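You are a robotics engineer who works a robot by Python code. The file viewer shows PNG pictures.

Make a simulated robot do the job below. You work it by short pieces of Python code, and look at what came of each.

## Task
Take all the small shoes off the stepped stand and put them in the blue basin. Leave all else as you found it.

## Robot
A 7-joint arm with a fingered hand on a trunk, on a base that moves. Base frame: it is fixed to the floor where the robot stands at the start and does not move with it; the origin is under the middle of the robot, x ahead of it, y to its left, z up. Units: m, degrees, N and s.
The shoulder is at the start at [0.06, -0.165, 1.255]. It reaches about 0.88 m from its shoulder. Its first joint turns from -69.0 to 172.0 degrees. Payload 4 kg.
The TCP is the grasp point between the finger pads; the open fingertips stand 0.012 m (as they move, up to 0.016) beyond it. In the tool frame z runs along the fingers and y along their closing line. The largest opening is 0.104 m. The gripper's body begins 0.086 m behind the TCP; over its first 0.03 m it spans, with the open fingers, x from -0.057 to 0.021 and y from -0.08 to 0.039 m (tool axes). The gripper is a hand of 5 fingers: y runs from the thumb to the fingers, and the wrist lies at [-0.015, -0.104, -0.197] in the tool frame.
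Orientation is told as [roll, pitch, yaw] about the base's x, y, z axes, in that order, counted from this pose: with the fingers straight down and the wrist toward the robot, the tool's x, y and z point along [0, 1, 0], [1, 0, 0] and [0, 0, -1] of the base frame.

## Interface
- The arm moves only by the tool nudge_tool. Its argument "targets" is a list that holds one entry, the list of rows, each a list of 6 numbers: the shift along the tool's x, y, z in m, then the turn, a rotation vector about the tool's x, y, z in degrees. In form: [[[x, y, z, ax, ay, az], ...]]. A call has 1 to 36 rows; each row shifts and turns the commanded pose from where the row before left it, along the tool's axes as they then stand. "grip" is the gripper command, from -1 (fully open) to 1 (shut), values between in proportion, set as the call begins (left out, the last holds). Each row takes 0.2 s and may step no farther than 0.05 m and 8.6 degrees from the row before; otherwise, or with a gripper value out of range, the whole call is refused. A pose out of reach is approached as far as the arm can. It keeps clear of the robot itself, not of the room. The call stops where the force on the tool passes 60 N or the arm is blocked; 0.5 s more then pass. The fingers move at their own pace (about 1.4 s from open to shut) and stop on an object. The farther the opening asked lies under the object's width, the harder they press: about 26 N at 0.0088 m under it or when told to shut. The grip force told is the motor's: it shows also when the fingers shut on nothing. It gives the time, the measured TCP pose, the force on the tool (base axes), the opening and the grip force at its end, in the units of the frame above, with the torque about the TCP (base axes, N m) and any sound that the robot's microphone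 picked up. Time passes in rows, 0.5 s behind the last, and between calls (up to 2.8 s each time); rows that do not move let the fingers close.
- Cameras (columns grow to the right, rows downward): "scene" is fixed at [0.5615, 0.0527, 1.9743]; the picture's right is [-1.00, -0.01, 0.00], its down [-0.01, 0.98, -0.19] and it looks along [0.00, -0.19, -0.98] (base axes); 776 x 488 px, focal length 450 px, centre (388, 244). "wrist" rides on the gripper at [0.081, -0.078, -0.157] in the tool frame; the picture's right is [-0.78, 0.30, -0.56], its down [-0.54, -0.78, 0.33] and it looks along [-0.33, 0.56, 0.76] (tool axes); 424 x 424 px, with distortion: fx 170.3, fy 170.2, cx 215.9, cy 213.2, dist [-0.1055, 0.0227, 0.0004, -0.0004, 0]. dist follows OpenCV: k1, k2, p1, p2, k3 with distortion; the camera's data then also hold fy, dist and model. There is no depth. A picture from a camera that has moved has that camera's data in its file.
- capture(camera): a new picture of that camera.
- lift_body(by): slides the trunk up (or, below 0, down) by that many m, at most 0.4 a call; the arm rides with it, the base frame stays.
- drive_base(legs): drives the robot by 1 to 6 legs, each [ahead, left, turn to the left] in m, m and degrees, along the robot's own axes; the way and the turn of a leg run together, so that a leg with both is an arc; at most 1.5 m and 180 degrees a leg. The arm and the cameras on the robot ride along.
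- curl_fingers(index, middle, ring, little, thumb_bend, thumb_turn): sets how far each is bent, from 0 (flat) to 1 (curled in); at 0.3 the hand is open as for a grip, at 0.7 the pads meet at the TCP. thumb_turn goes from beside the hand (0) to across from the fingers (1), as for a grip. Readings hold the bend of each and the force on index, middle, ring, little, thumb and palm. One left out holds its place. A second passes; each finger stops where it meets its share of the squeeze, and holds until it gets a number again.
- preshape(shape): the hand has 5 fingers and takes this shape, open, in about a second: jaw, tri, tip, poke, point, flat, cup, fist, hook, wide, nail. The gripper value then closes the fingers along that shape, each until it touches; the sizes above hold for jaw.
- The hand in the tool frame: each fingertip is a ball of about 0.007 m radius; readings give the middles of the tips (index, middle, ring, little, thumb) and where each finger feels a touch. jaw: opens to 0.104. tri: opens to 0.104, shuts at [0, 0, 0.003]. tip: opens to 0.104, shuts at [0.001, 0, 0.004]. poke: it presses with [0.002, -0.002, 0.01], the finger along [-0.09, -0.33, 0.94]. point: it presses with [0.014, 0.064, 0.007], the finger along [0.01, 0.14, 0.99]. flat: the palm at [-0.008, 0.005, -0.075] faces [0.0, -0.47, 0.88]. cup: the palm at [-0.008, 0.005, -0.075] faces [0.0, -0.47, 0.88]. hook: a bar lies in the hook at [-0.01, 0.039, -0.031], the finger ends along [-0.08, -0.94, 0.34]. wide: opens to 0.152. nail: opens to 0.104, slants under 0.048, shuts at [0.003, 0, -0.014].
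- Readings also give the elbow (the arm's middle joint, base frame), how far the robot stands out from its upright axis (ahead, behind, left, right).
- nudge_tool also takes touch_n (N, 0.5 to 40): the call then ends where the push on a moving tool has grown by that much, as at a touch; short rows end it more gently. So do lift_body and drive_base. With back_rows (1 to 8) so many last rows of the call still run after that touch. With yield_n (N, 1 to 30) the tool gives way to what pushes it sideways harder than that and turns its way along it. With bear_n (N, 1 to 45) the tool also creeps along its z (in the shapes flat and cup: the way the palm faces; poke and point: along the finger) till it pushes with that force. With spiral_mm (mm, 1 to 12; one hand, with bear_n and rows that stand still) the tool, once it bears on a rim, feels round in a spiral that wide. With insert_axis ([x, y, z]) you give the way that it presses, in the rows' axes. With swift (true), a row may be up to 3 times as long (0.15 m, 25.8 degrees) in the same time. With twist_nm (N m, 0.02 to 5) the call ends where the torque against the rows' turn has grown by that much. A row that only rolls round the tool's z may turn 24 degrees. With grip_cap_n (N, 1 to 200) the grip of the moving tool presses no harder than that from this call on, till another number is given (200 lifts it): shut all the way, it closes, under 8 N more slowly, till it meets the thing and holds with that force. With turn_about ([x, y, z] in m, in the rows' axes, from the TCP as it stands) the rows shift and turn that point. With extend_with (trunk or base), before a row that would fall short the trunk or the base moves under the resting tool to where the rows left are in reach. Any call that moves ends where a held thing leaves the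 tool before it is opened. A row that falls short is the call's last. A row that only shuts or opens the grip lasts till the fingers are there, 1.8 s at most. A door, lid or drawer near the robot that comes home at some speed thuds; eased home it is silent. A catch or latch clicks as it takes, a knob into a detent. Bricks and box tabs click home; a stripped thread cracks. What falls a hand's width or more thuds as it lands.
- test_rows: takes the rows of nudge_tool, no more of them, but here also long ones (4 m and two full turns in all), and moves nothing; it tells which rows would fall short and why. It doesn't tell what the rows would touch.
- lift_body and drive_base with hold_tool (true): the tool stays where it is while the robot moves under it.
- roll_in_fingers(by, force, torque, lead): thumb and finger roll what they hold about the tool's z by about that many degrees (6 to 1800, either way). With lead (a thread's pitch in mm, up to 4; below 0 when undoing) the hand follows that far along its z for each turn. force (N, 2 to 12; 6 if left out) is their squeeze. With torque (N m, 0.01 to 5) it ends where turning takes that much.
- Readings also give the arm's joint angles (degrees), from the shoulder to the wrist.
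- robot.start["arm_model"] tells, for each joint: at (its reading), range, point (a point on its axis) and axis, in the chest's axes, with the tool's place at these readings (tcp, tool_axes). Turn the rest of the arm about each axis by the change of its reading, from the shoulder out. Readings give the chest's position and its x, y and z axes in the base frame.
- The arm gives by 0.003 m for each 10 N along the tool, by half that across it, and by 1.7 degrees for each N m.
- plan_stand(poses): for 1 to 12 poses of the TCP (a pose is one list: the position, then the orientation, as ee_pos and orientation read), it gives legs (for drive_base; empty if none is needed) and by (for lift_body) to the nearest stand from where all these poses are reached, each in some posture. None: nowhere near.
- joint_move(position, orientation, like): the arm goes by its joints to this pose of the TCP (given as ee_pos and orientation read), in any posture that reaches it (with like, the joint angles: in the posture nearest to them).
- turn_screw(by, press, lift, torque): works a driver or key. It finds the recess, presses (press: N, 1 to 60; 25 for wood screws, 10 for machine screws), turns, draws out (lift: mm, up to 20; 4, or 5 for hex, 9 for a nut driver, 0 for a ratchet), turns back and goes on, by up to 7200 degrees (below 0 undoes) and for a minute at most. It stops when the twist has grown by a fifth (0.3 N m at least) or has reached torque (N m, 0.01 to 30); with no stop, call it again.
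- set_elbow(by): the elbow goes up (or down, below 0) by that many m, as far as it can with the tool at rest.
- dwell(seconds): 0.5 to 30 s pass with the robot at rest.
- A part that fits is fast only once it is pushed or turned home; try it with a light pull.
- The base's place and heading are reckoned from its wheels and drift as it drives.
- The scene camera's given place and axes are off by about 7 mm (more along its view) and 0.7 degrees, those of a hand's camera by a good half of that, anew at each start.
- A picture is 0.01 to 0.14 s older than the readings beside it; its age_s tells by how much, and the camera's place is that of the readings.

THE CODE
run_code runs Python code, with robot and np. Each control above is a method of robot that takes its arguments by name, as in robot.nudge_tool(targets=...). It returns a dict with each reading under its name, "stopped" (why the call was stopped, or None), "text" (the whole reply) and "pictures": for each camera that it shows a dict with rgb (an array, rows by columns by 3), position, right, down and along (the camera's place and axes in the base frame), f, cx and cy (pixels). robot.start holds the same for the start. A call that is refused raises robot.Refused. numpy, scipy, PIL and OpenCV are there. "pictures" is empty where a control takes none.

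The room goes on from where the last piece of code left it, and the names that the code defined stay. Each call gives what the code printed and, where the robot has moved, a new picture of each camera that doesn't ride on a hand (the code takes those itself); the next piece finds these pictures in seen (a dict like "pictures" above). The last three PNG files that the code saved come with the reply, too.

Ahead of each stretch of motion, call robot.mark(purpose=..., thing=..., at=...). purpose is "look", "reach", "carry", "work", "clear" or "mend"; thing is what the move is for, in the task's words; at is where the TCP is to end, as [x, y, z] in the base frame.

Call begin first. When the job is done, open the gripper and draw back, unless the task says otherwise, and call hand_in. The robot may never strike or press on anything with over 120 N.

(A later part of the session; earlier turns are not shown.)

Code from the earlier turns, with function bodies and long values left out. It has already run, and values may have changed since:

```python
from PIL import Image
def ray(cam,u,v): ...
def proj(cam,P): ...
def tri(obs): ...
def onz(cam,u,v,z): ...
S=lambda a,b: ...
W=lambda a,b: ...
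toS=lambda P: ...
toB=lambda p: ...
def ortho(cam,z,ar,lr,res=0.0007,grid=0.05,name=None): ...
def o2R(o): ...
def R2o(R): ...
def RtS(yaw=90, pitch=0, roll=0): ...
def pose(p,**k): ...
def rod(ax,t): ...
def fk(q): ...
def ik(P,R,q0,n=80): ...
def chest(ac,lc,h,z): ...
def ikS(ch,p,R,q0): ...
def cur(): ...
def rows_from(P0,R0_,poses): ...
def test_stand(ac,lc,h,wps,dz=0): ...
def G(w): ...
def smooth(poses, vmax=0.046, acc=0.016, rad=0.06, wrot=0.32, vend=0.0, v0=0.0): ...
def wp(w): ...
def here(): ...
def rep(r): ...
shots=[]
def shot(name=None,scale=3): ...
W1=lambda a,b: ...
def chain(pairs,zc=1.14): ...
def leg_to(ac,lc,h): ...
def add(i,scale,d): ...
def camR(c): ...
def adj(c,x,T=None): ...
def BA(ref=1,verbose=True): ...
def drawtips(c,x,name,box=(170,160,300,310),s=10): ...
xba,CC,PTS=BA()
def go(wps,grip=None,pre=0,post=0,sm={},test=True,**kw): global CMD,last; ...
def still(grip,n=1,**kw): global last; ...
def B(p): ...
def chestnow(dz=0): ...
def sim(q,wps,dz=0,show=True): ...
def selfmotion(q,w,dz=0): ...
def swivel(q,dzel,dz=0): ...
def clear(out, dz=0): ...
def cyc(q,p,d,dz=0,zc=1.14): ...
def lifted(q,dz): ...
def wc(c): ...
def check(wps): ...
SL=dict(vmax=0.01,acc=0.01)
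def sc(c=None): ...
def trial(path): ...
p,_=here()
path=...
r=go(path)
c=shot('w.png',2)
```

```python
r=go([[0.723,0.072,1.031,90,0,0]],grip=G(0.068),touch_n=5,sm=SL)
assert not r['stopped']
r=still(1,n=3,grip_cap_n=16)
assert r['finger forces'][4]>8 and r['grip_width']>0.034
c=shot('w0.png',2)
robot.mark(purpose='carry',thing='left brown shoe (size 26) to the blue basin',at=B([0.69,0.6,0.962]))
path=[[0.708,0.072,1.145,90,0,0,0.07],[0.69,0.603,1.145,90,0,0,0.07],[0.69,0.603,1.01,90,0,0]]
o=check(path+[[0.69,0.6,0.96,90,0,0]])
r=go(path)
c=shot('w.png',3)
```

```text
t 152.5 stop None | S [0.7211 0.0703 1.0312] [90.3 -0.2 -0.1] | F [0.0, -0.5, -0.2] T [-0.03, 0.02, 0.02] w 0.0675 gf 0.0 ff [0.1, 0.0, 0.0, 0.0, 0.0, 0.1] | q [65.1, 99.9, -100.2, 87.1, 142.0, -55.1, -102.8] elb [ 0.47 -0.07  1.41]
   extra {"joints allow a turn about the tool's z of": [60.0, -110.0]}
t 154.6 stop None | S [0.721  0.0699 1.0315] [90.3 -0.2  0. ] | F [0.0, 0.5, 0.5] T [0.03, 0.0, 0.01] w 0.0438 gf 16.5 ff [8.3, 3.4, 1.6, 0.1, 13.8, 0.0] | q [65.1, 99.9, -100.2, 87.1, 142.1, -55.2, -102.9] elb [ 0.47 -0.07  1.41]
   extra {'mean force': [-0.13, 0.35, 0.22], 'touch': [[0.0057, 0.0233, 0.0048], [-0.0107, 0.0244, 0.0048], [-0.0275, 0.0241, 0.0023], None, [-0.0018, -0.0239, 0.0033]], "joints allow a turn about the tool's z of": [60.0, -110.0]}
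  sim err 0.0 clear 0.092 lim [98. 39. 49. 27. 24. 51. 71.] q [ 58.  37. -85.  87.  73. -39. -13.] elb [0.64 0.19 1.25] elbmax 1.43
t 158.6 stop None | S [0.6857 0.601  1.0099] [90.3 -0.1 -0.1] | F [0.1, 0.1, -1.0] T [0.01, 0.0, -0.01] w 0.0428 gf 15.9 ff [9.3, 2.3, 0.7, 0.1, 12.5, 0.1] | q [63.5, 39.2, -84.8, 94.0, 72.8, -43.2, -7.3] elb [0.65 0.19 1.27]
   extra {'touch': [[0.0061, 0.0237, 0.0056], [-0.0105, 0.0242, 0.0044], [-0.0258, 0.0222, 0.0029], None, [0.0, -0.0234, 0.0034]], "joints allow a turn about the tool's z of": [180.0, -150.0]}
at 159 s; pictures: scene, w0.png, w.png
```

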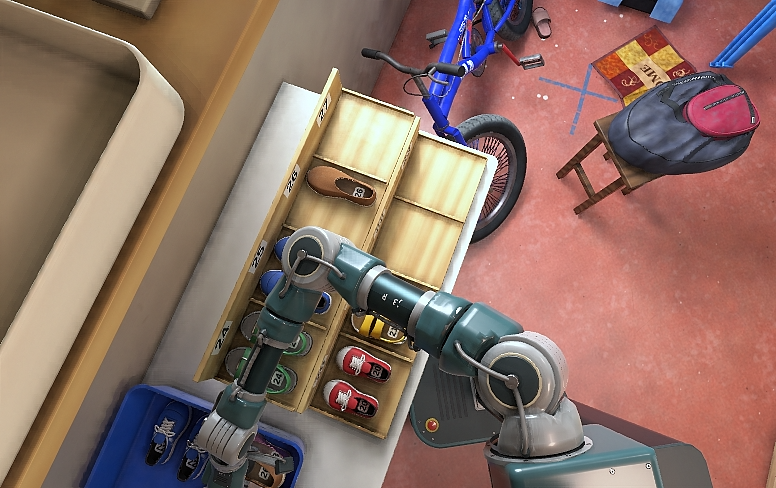

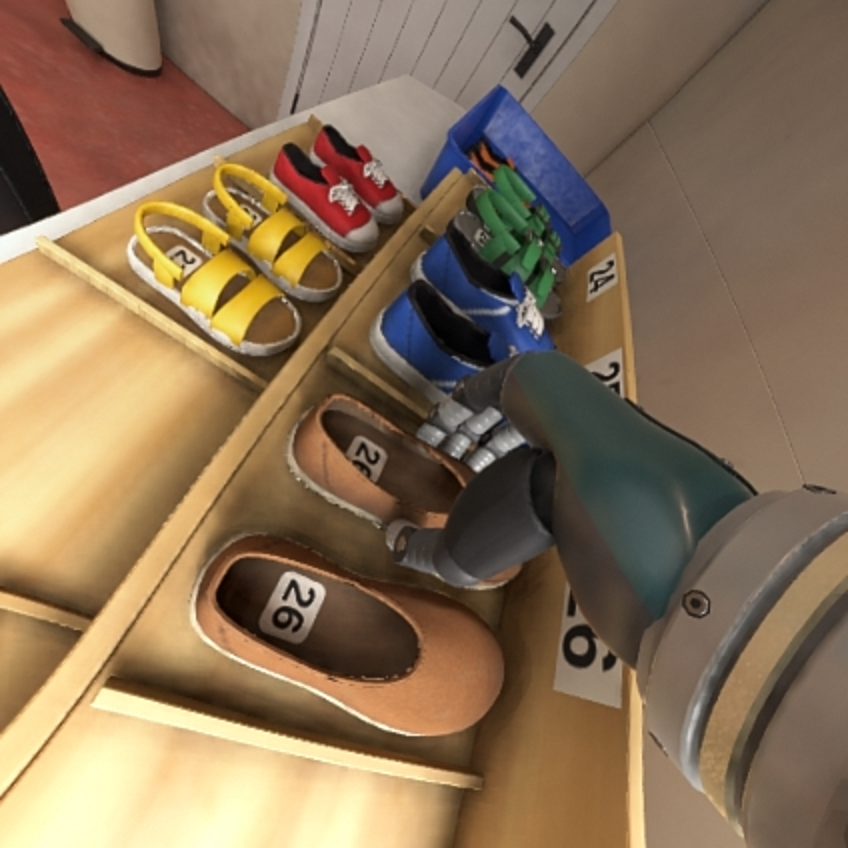

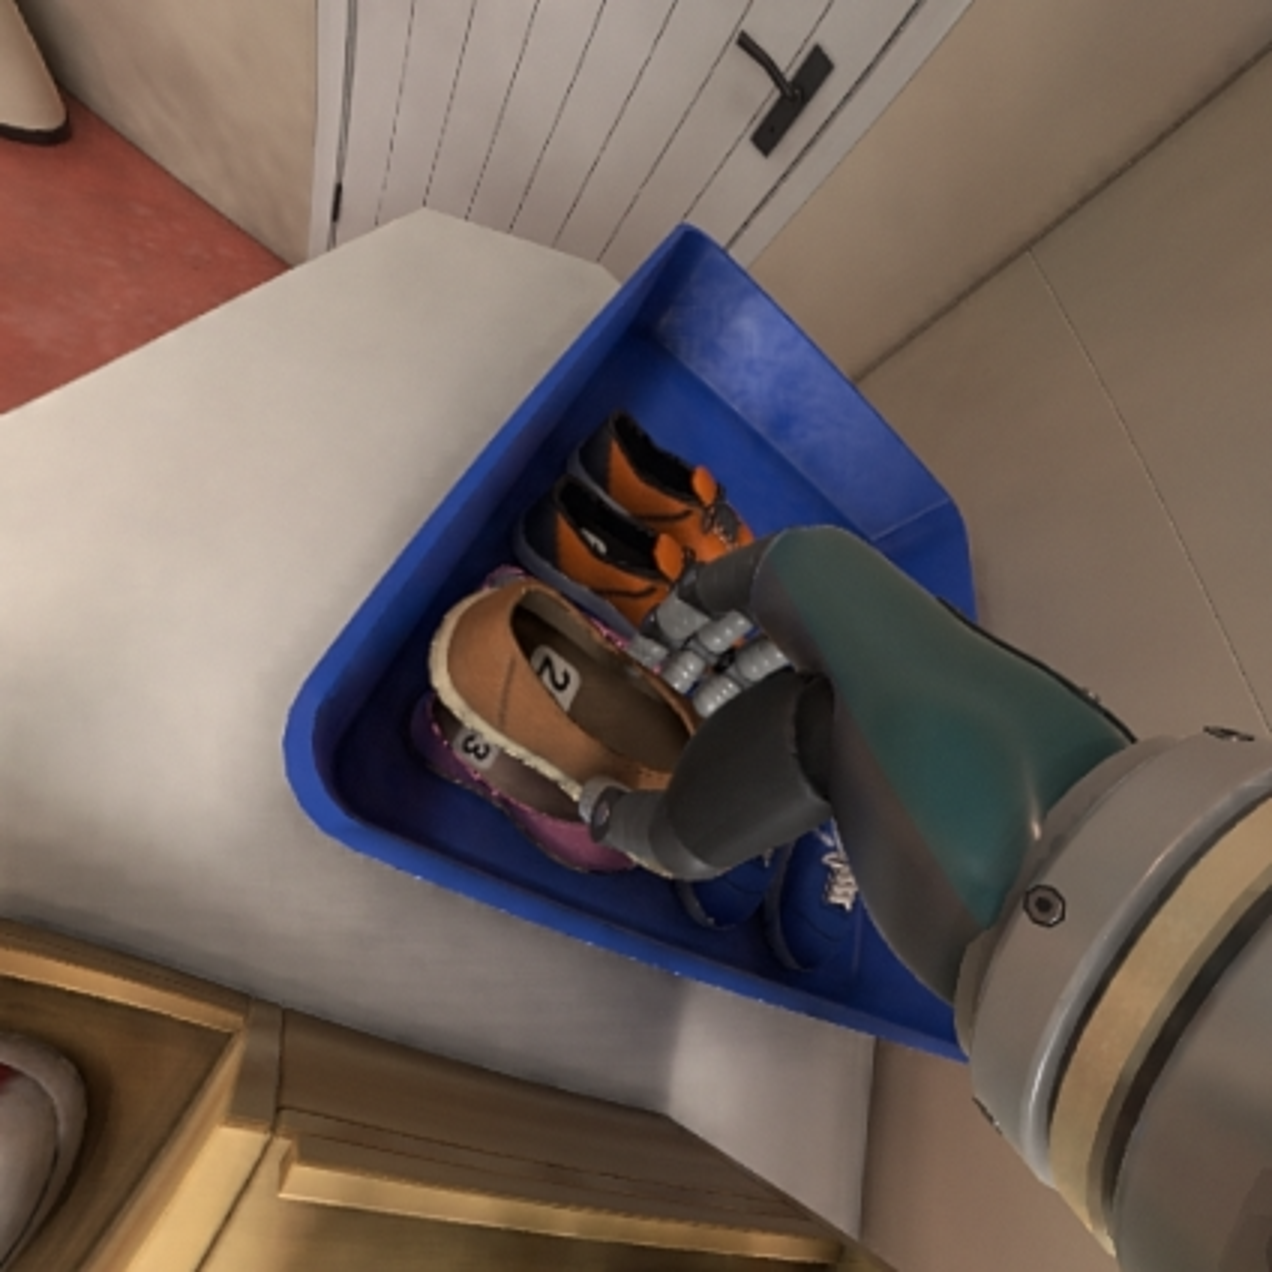

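```python
r=go([[0.691,0.599,0.95,90,0,0]],touch_n=3,sm=SL)
c=shot('w0.png',2)
p,_=here()
assert p[2]<0.975
robot.mark(purpose='clear',thing='left brown shoe (size 26)',at=B([p[0],p[1],1.02]))
r=still(G(0.062))
c=shot('w1.png',2)
```

```text
t 161.6 stop stopped in row 7: the force on the tool changed by as much as was asked; the commanded pose now lies on the row's line, as far along as the tool got | S [0.6891 0.5988 0.9582] [90.3 -0.2 -0.1] | F [0.8, -0.5, 1.0] T [0.0, -0.05, -0.02] w 0.0424 gf 16.1 ff [9.0, 2.7, 1.4, 0.1, 12.9, 0.0] | q [58.6, 37.2, -85.5, 88.1, 72.1, -38.4, -11.8] elb [0.64 0.19 1.25]
   extra {'touch': [[0.006, 0.0244, 0.0044], [-0.0124, 0.0241, 0.0048], [-0.0285, 0.0218, 0.0024], None, [0.0004, -0.0232, 0.0033]], "joints allow a turn about the tool's z of": [190.0, -150.0], 'stopped in row 7': "the force on the tool changed by as much as was asked; the commanded pose now lies on the row's line, as far along as the tool got"}
t 163.3 stop None | S [0.6892 0.5988 0.9582] [90.3 -0.1 -0.1] | F [0.2, 0.1, 0.1] T [-0.01, -0.01, 0.0] w 0.0611 gf 0.2 ff [0.0, 0.1, 0.1, 0.0, 0.0, 0.0] | q [58.6, 37.2, -85.5, 88.1, 72.2, -38.5, -11.8] elb [0.64 0.19 1.25]
   extra {'mean force': [-0.28, 0.0, 0.13], "joints allow a turn about the tool's z of": [190.0, -150.0]}
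at 163 s; pictures: scene, w0.png, w1.png
```

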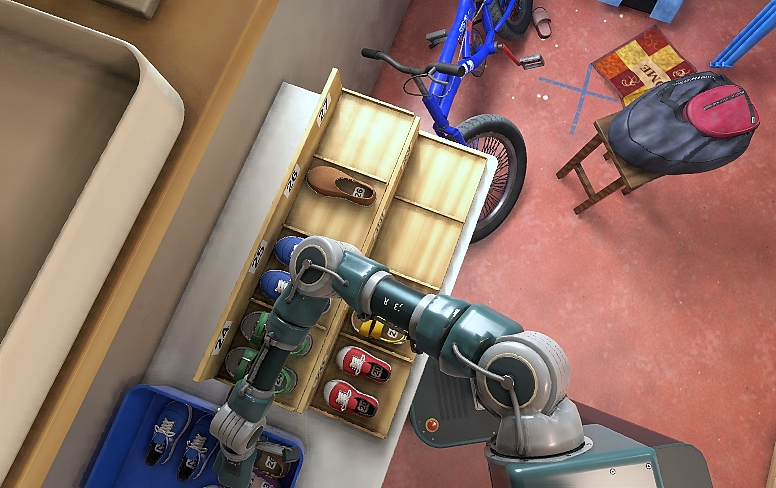

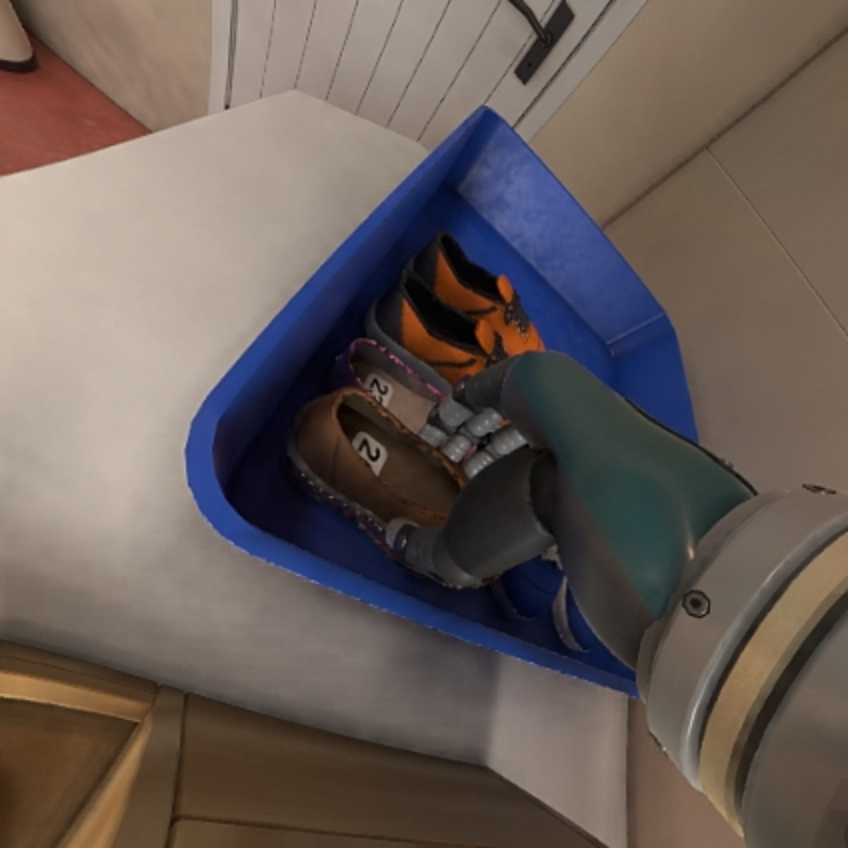

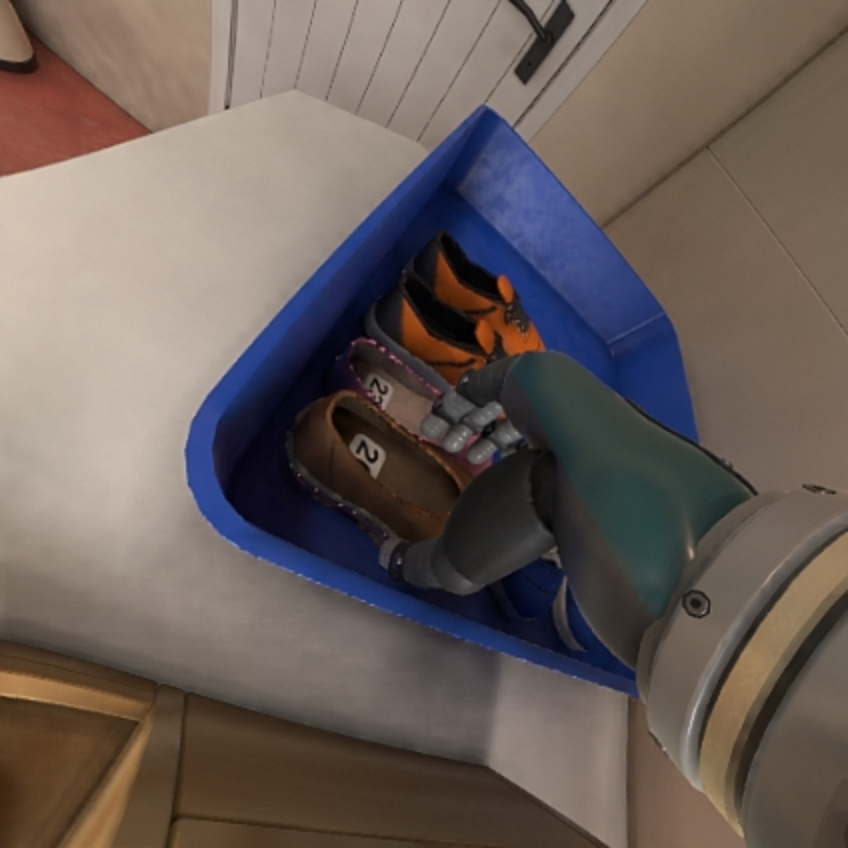

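```python
robot.mark(purpose='reach',thing='right brown shoe (size 26)',at=B([0.726,-0.007,1.031]))
path=[[p[0],p[1]+0.002,1.13,90,0,0,0.07],[0.726,-0.006,1.13,90,0,0,0.05],[0.726,-0.006,1.07,90,0,0]]
o=check(path+[[0.726,-0.006,1.031,90,0,0]])
r=go(path)
r=go([[0.728,-0.006,1.031,90,0,0]],grip=G(0.07),touch_n=5,sm=SL)
assert not r['stopped']
r=still(1,n=3,grip_cap_n=16)
c=shot('w0.png',2)
```

```text
sim err 0.0 clear 0.104 lim [98. 39. 45. 28. 13. 42. 56.] q [  63.   99. -102.   71.  151.  -65. -116.] elb [ 0.48 -0.07  1.41] elbmax 1.43
t 167.7 stop None | S [ 0.7236 -0.0068  1.0689] [89.7  0.2  0. ] | F [-0.4, 1.1, -0.7] T [0.02, -0.01, 0.0] w 0.0611 gf 0.0 ff [0.0, 0.1, 0.1, 0.1, 0.0, 0.1] | q [62.4, 103.5, -94.6, 76.7, 145.0, -68.1, -109.0] elb [ 0.45 -0.08  1.42]
   extra {"joints allow a turn about the tool's z of": [130.0, -90.0]}
t 170.4 stop None | S [ 0.7254 -0.0073  1.0308] [89.6  0.2 -0.1] | F [-0.3, 0.0, 1.0] T [-0.02, 0.01, -0.02] w 0.069 gf 0.0 ff [0.0, 0.1, 0.0, 0.1, 0.0, 0.0] | q [61.3, 99.5, -100.0, 73.1, 149.5, -64.5, -114.4] elb [ 0.47 -0.07  1.41]
   extra {"joints allow a turn about the tool's z of": [100.0, -90.0]}
t 172.3 stop None | S [ 0.7254 -0.0073  1.0312] [89.7  0.1 -0.1] | F [-0.7, 0.2, 0.9] T [-0.08, 0.03, 0.03] w 0.0444 gf 16.0 ff [7.9, 4.4, 1.4, 0.0, 14.4, 0.0] | q [61.3, 99.5, -100.0, 73.1, 149.4, -64.6, -114.4] elb [ 0.47 -0.07  1.41]
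   extra {'mean force': [-0.1, 0.29, 0.64], 'touch': [[0.0063, 0.0247, 0.0045], [-0.0128, 0.0266, 0.0053], [-0.029, 0.0263, 0.002], None, [-0.0002, -0.0254, 0.0046]], "joints allow a turn about the tool's z of": [100.0, -90.0]}
at 172 s; pictures: scene, w0.png
```

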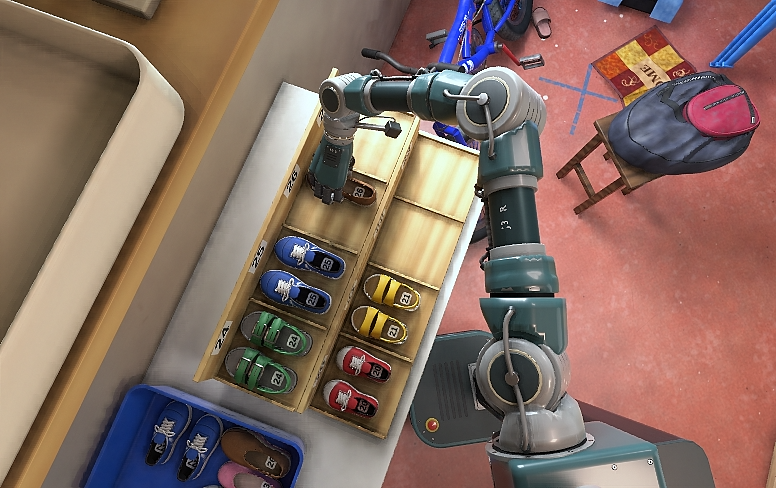

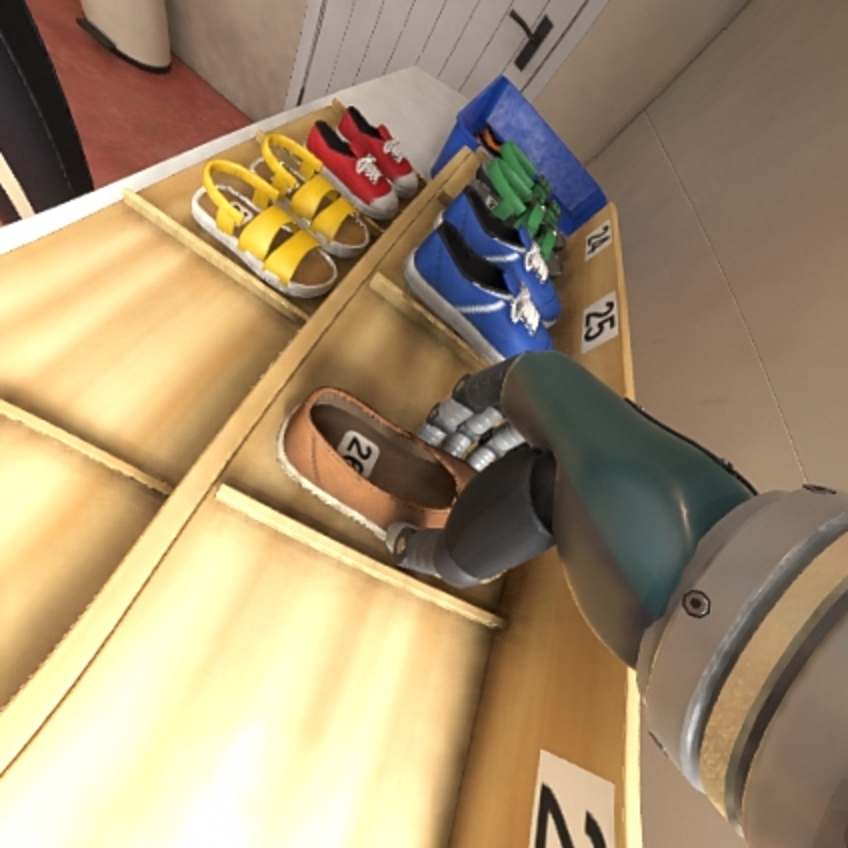

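```python
robot.mark(purpose='carry',thing='right brown shoe (size 26) to the blue basin',at=B([0.693,0.667,0.96]))
path=[[0.712,-0.006,1.145,90,0,0,0.07],[0.695,0.669,1.145,90,0,0,0.07],[0.695,0.669,1.01,90,0,0]]
o=check(path+[[0.69,0.667,0.96,90,0,0]])
r=go(path)
c=shot('w.png',3)
a1=ortho(wc(c),0.945,(0.56,0.85),(0.52,0.85),res=0.0004,grid=0.02,name='o2.png')
```

```text
sim err 0.0 clear 0.104 lim [99. 37. 49. 28. 17. 43. 60.] q [ 57.  26. -80.  77.  71. -43. -14.] elb [0.64 0.26 1.23] elbmax 1.44
t 177.7 stop None | S [0.6963 0.6698 1.0097] [89.6  0.2 -0.1] | F [0.7, -0.9, -2.4] T [-0.01, 0.0, 0.0] w 0.0424 gf 16.3 ff [7.8, 4.1, 0.8, 0.0, 12.2, 0.1] | q [63.2, 27.6, -81.2, 81.5, 73.0, -46.1, -9.5] elb [0.65 0.26 1.26]
   extra {'touch': [[0.0068, 0.023, 0.0048], [-0.0102, 0.0251, 0.0058], [-0.028, 0.0237, 0.0031], None, [-0.0011, -0.0241, 0.0051]], "joints allow a turn about the tool's z of": [180.0, -80.0]}
at 178 s; pictures: scene, w.png, o2.png
```

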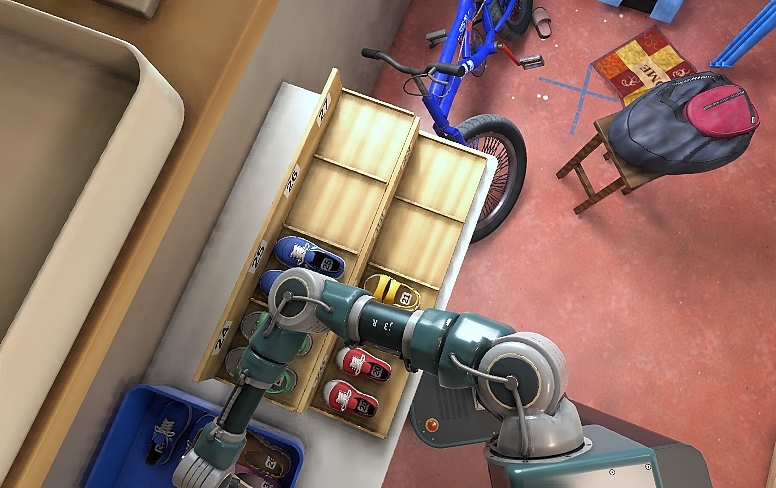

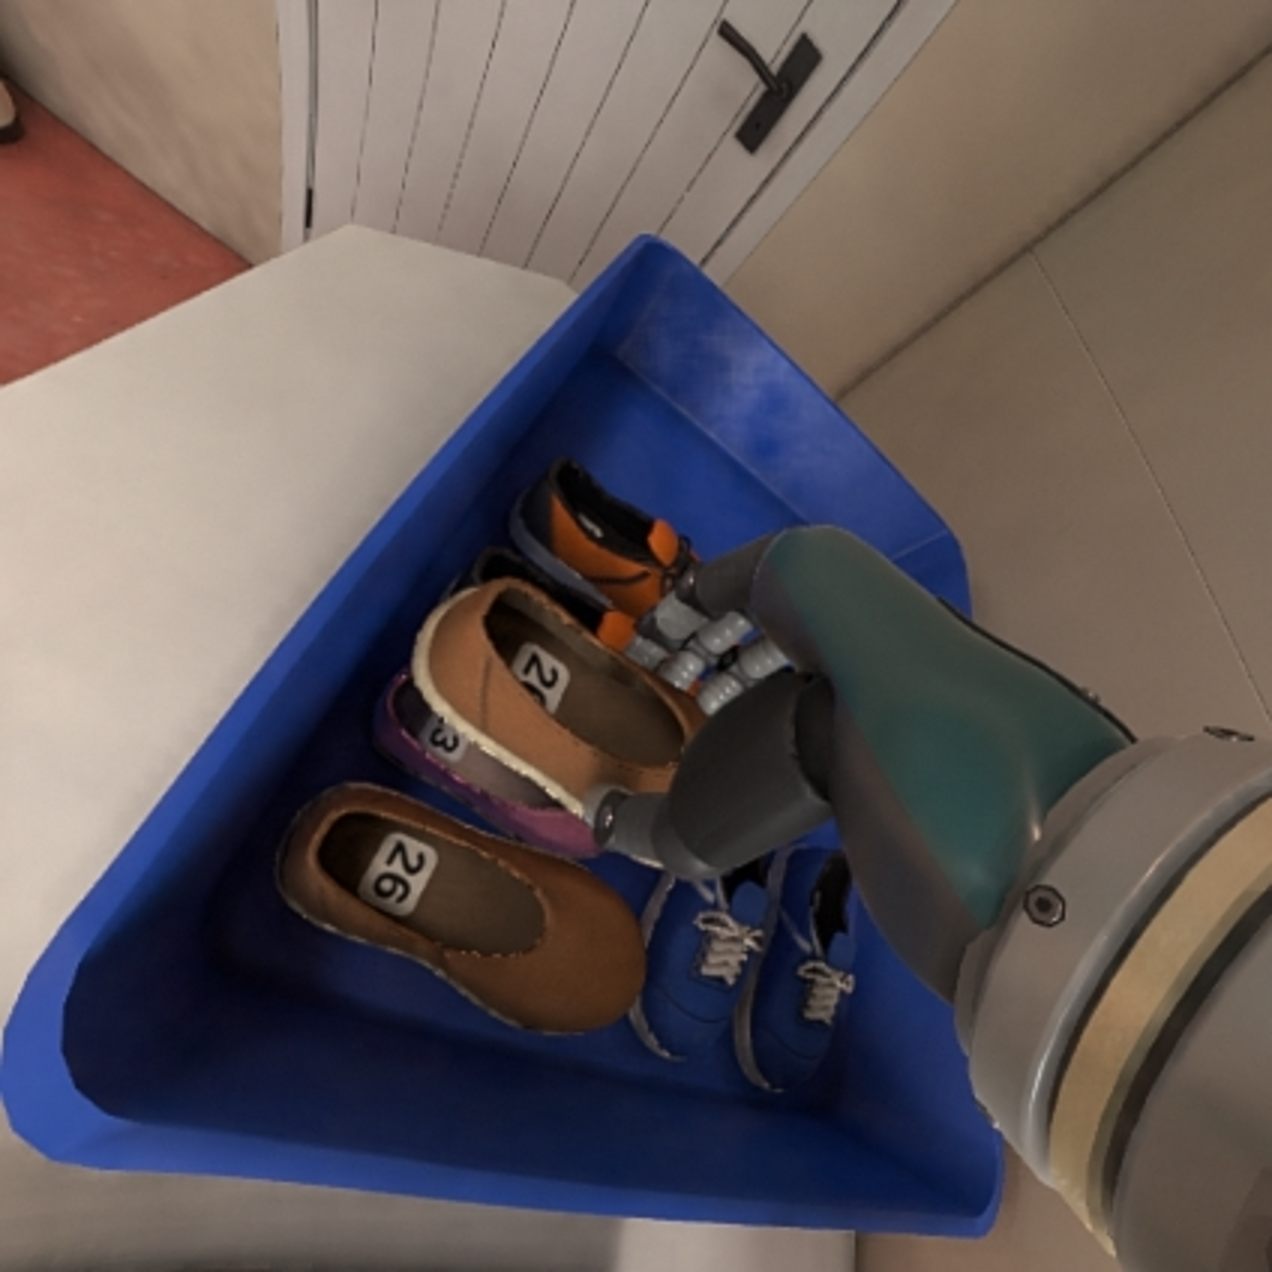

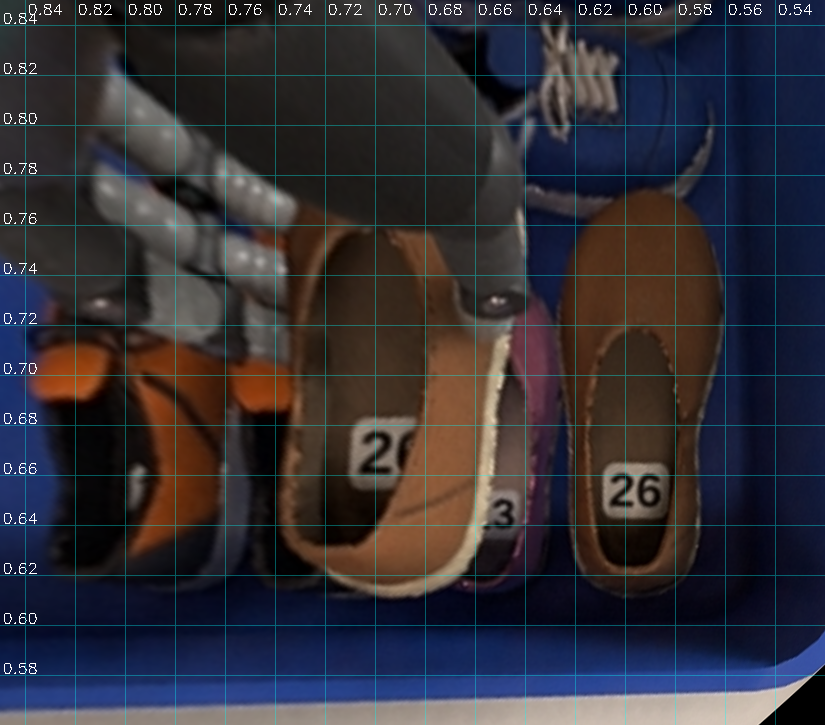

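```python
r=go([[0.692,0.664,0.95,90,0,0]],touch_n=3,sm=SL)
c=shot('w0.png',2)
p,_=here()
assert p[2]<0.975
robot.mark(purpose='clear',thing='right brown shoe (size 26)',at=B([p[0],p[1],1.13]))
r=still(G(0.06))
r=go([[p[0],p[1],1.13,90,0,0]])
c=shot('w1.png',3)
for st in [(0.206,0.63,29)]:
    for pk,pl in [([0.725,0.165,1.035,90,-18],[0.868,0.745,0.937,90,-18]),([0.725,0.415,1.035,90,-18],[0.868,0.96,0.937,90,-18]),([0.54,0.168,0.94,90,0],[0.68,0.95,0.93,90,0]),([0.54,0.417,0.94,90,0],[0.68,0.88,0.93,90,0])]:
        up=lambda w:[w[0],w[1],1.14]+w[3:]
        print(test_stand(*st,[up(pl),up(pk),pk,up(pk),up(pl),pl])['text'].split('\n')[0])
```

```text
t 180.7 stop stopped in row 7: the force on the tool changed by as much as was asked; the commanded pose now lies on the row's line, as far along as the tool got | S [0.6919 0.6633 0.9588] [89.7  0.2 -0.1] | F [0.0, 0.4, -0.8] T [0.03, -0.02, 0.01] w 0.0408 gf 15.8 ff [8.6, 4.2, 0.4, 0.0, 12.8, 0.1] | q [58.6, 26.4, -81.8, 77.6, 71.5, -41.9, -12.6] elb [0.64 0.25 1.23]
   extra {'touch': [[0.0059, 0.0231, 0.0049], [-0.0109, 0.0232, 0.0062], [-0.0273, 0.0219, 0.0033], None, [-0.001, -0.0233, 0.0047]], "joints allow a turn about the tool's z of": [170.0, -70.0], 'stopped in row 7': "the force on the tool changed by as much as was asked; the commanded pose now lies on the row's line, as far along as the tool got"}
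t 182.4 stop None | S [0.6906 0.6642 0.9604] [89.6  0.2 -0.1] | F [0.4, -0.6, -0.3] T [-0.03, -0.01, 0.0] w 0.0588 gf 0.1 ff [0.0, 0.0, 0.0, 0.0, 0.1, 0.1] | q [58.6, 26.4, -81.7, 77.7, 71.5, -41.9, -12.5] elb [0.64 0.25 1.23]
   extra {'mean force': [0.19, 0.03, -0.36], "joints allow a turn about the tool's z of": [170.0, -70.0]}
t 184.2 stop None | S [0.693  0.6618 1.1285] [90.1  0.2  0.1] | F [-0.1, 0.0, 0.3] T [0.02, 0.0, 0.0] w 0.0592 gf 0.0 ff [0.1, 0.0, 0.0, 0.1, 0.1, 0.0] | q [72.2, 31.5, -75.9, 91.6, 77.2, -57.8, -3.8] elb [0.66 0.24 1.31]
   extra {"joints allow a turn about the tool's z of": [190.0, -120.0]}
every row is in reach
every row is in reach
every row is in reach
every row is in reach
at 184 s; pictures: scene, w0.png, w1.png
```

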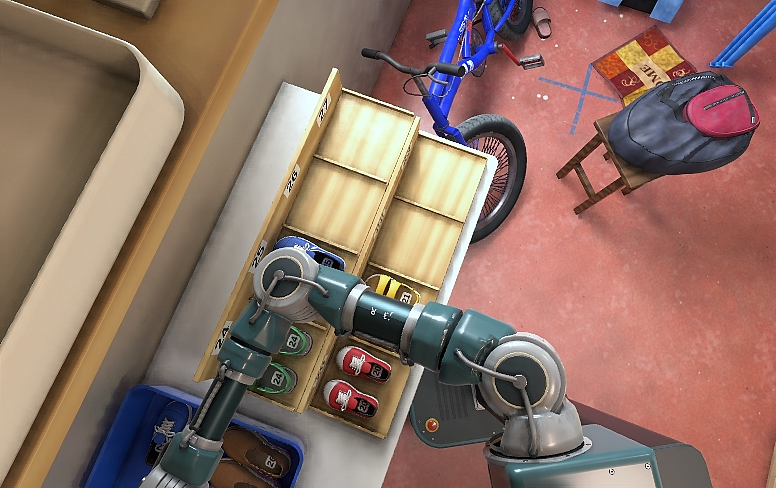

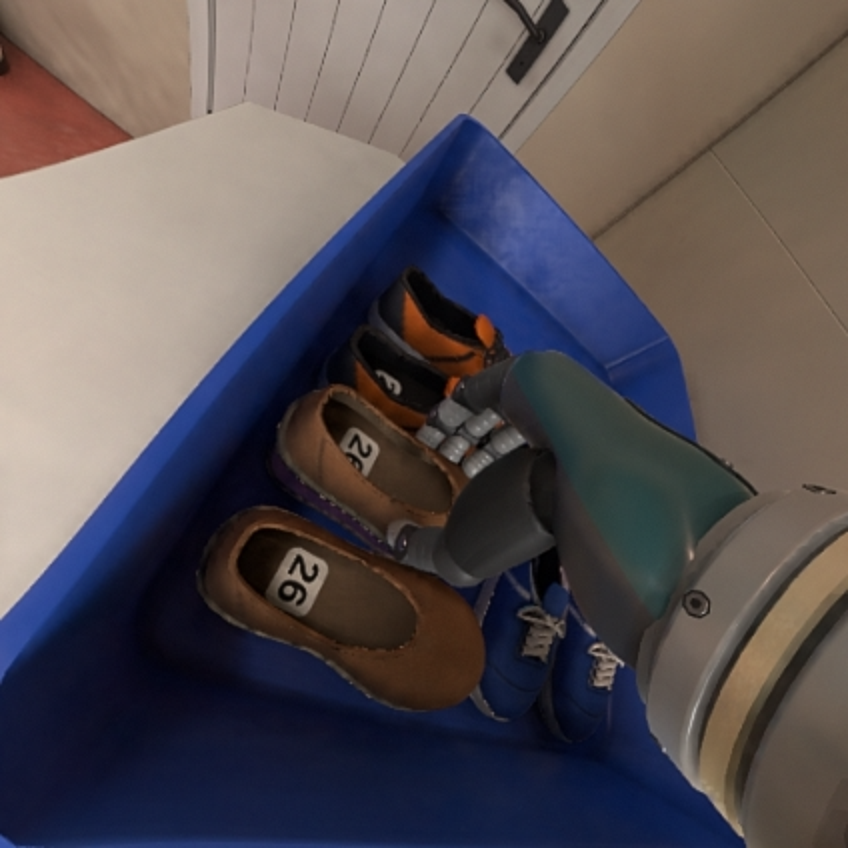

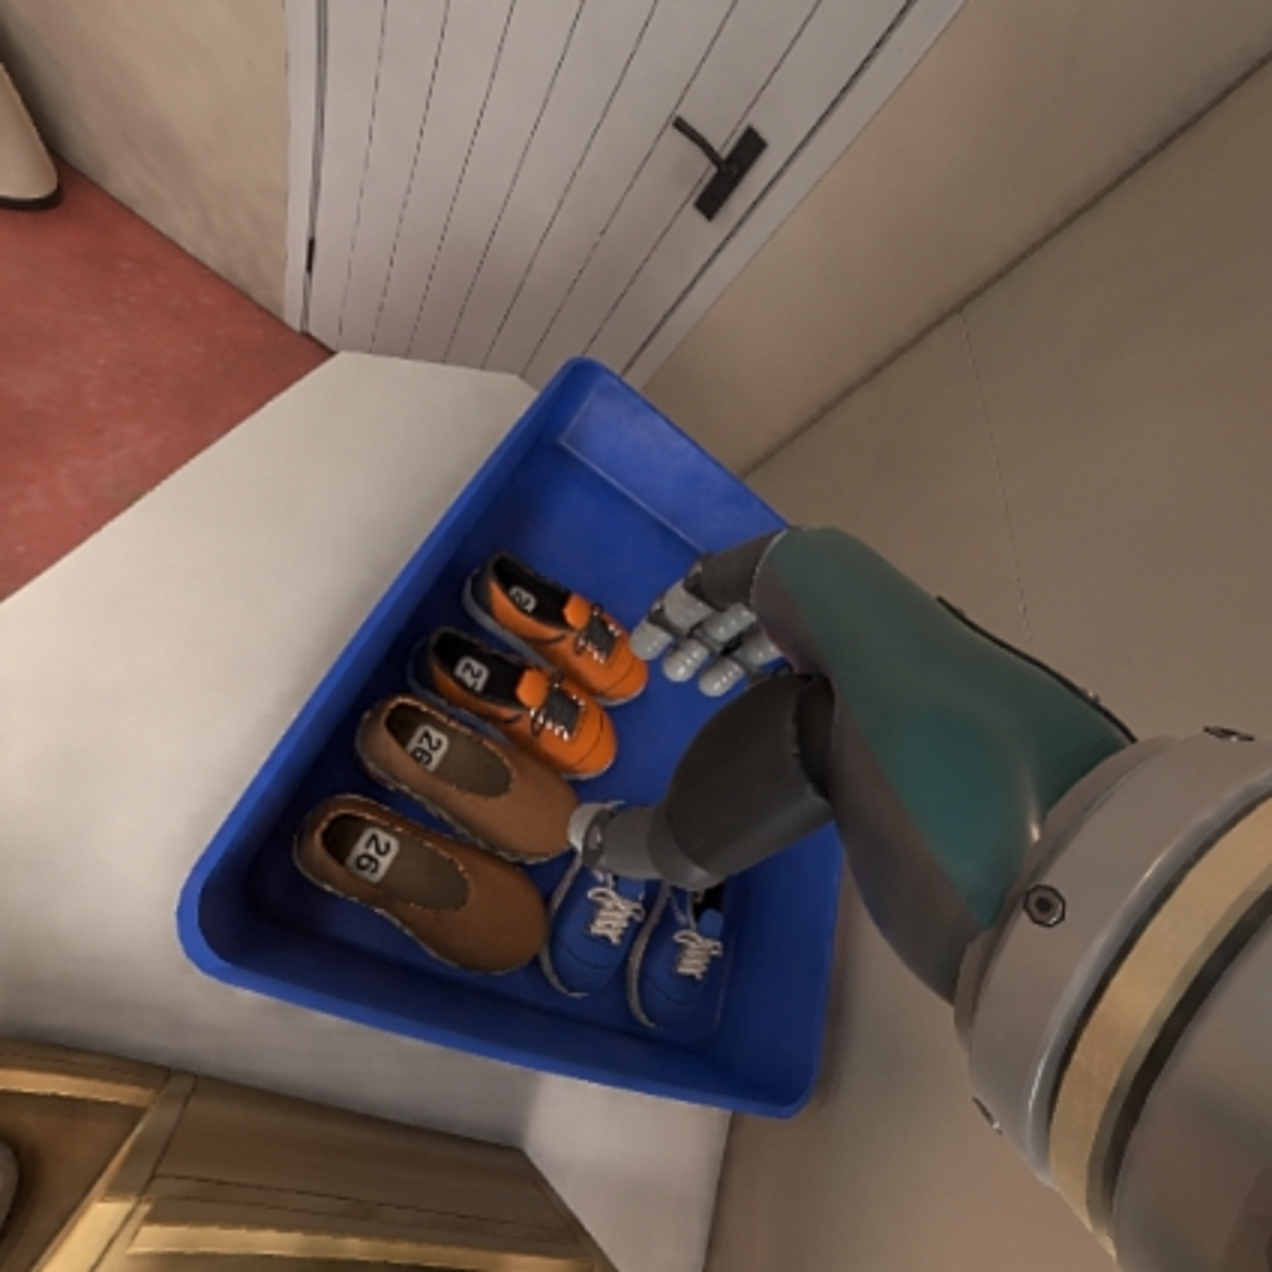

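```python
cref=c;iref=len(shots)-1
lg=leg_to(0.206,0.63,29);lg[2]=0.0;print(lg)
robot.mark(purpose='reach',thing='the small shoes on the left half of the stepped stand',at=B([0.693,0.662,1.13]))
last=robot.drive_base(legs=[lg],hold_tool=True);rep(last);print(last['robot x, y, heading'],toS([*last['robot x, y, heading'][:2],0]))
CMD=cur()
c=shot('w1.png',3)
a1=ortho(wc(cref),0.94,(0.55,1.0),(0.45,1.06),res=0.0008);a2=ortho(wc(c),0.94,(0.55,1.0),(0.45,1.06),res=0.0008)
Image.fromarray(np.hstack([a1,a2])).save('o1.png')
```

```text
[0.13343002071664012, 0.2417479529216042, 0.0]
t 190.3 stop None | S [0.6957 0.6639 1.1288] [90.1  0.   0.2] | F [0.1, 0.4, 0.0] T [-0.01, -0.01, 0.0] w 0.0592 gf 0.1 ff [0.0, 0.0, 0.0, 0.0, 0.0, 0.1] | q [59.8, 77.4, -68.7, 117.6, 96.8, -51.7, -27.8] elb [0.57 0.27 1.36]
[0.4133, 0.5197, 8.8] [0.2062 0.6312 0.    ]
at 190 s; pictures: scene, w1.png, o1.png
```

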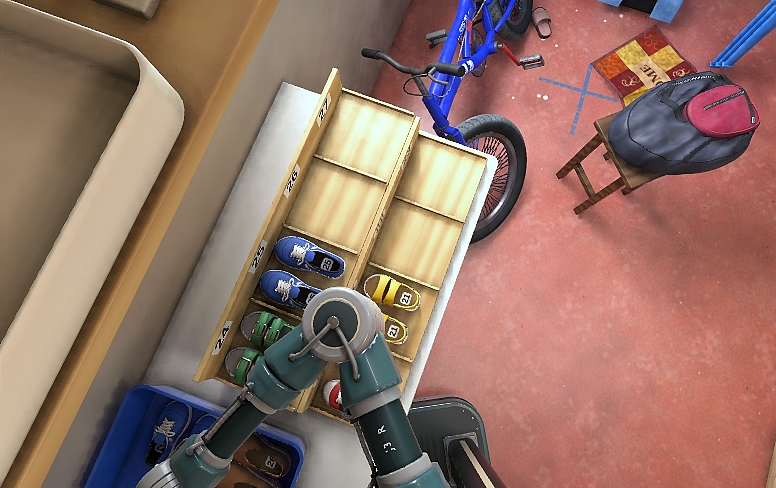

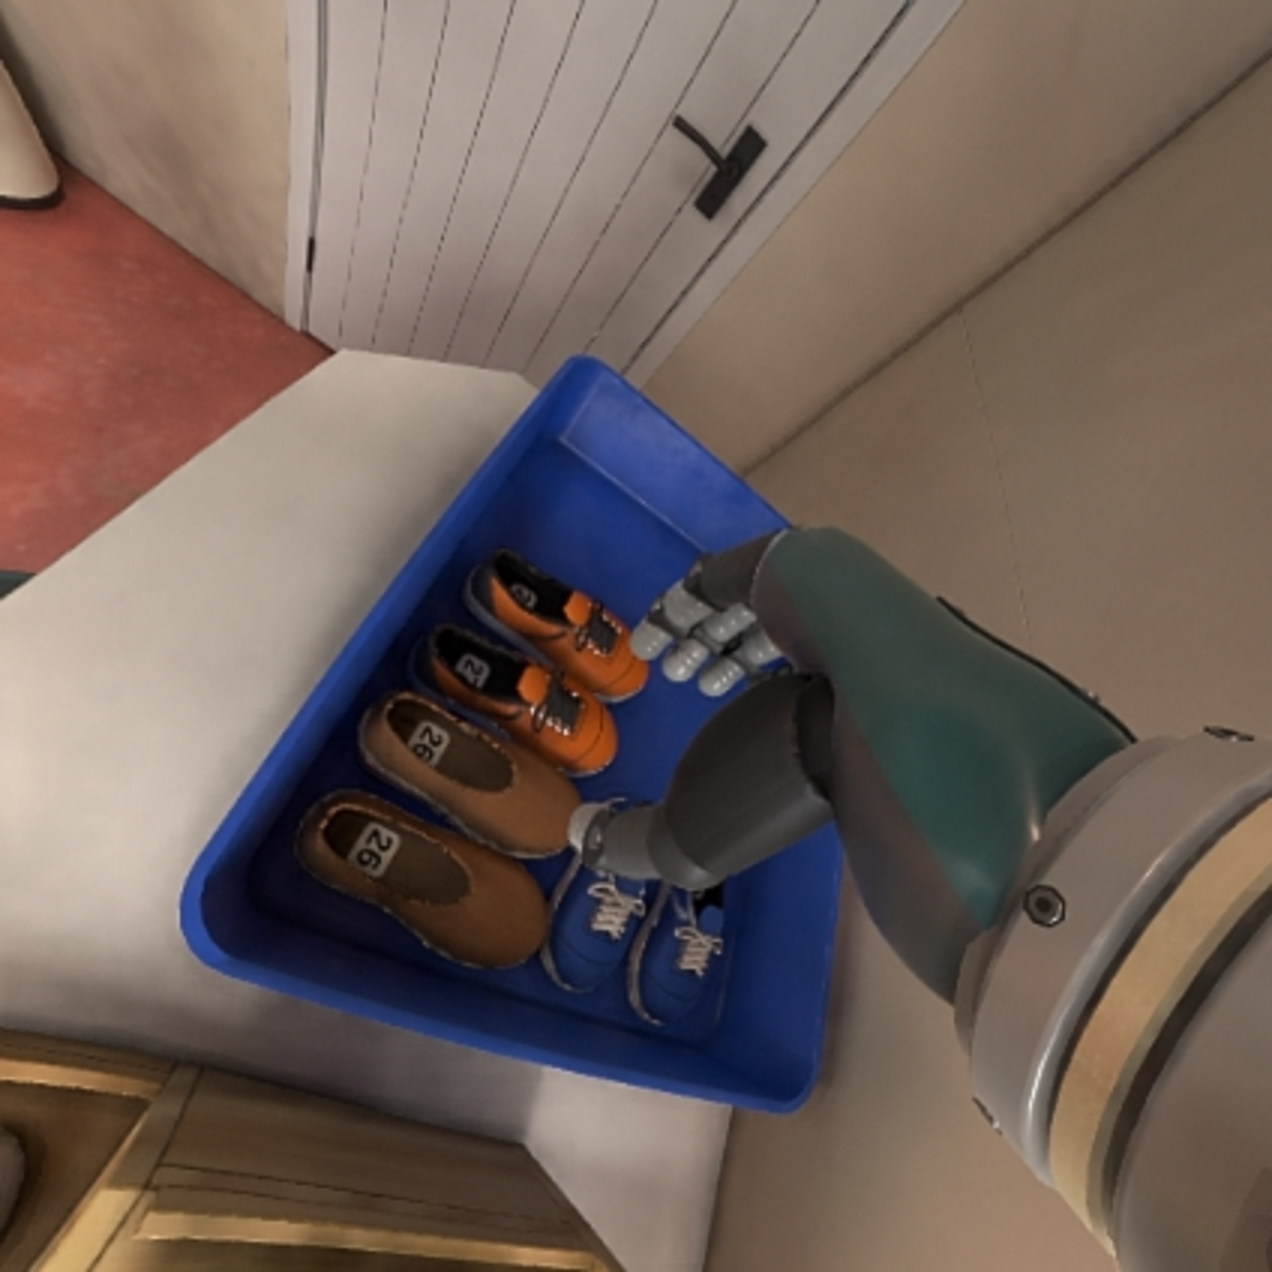

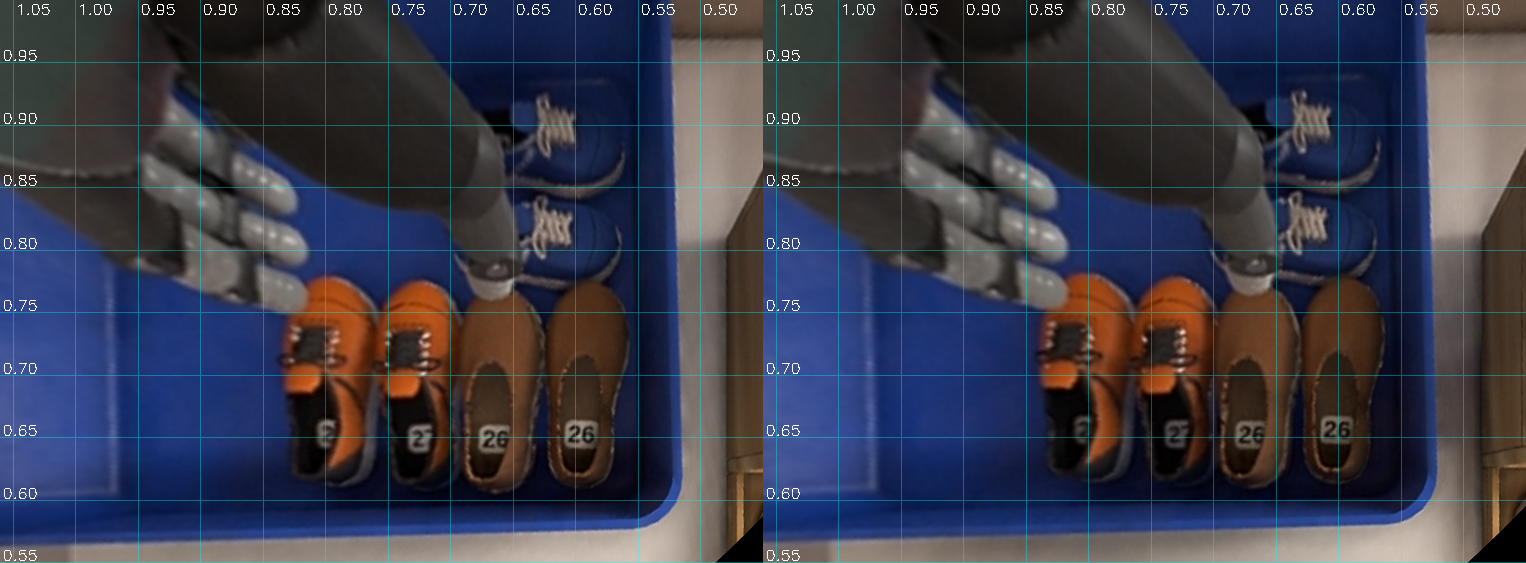

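```python
Ot=toB([0.003,0.005,0]);Ots={}
def wc(c):
    o=adj(c,xba[6:12])
    if c['base'][1]>0.4: o['position']=o['position']-Ot
    return o
a1=ortho(CC['s'],1.018,(0.62,0.83),(0.1,0.5),res=0.00035,grid=0.02)
a2=ortho(CC['s'],0.93,(0.43,0.63),(0.1,0.5),res=0.00035,grid=0.02)
Image.fromarray(np.vstack([a1,a2])).save('o1.png')
robot.mark(purpose='reach',thing='left blue shoe (size 25)',at=B([0.724,0.246,1.036]))
path=[[0.722,0.246,1.14,90,-18,0,0.05],[0.722,0.246,1.092,90,-18,0]]
o=check(path+[[0.724,0.246,1.036,90,-18,0]])
r=go(path,grip=G(0.068))
c=shot('w.png',3)
a1=ortho(wc(c),1.013,(0.62,0.83),(0.08,0.48),res=0.0004,grid=0.02,name='o2.png')
```

```text
sim err 0.0 clear 0.153 lim [95. 30. 34. 25.  9. 55. 39.] q [  75.  109. -113.   80.  155.  -53. -133.] elb [0.42 0.19 1.41] elbmax 1.46
t 193.7 stop None | S [0.7229 0.2485 1.094 ] [ 90.  -17.9  -0.1] | F [0.4, -0.2, -1.1] T [0.0, -0.01, 0.0] w 0.0671 gf 0.1 ff [0.0, 0.1, 0.0, 0.0, 0.1, 0.0] | q [73.0, 114.7, -102.0, 86.8, 145.9, -56.7, -122.1] elb [0.39 0.18 1.43]
   extra {"joints allow a turn about the tool's z of": [110.0, -100.0]}
at 194 s; pictures: scene, o1.png, w.png, o2.png
```

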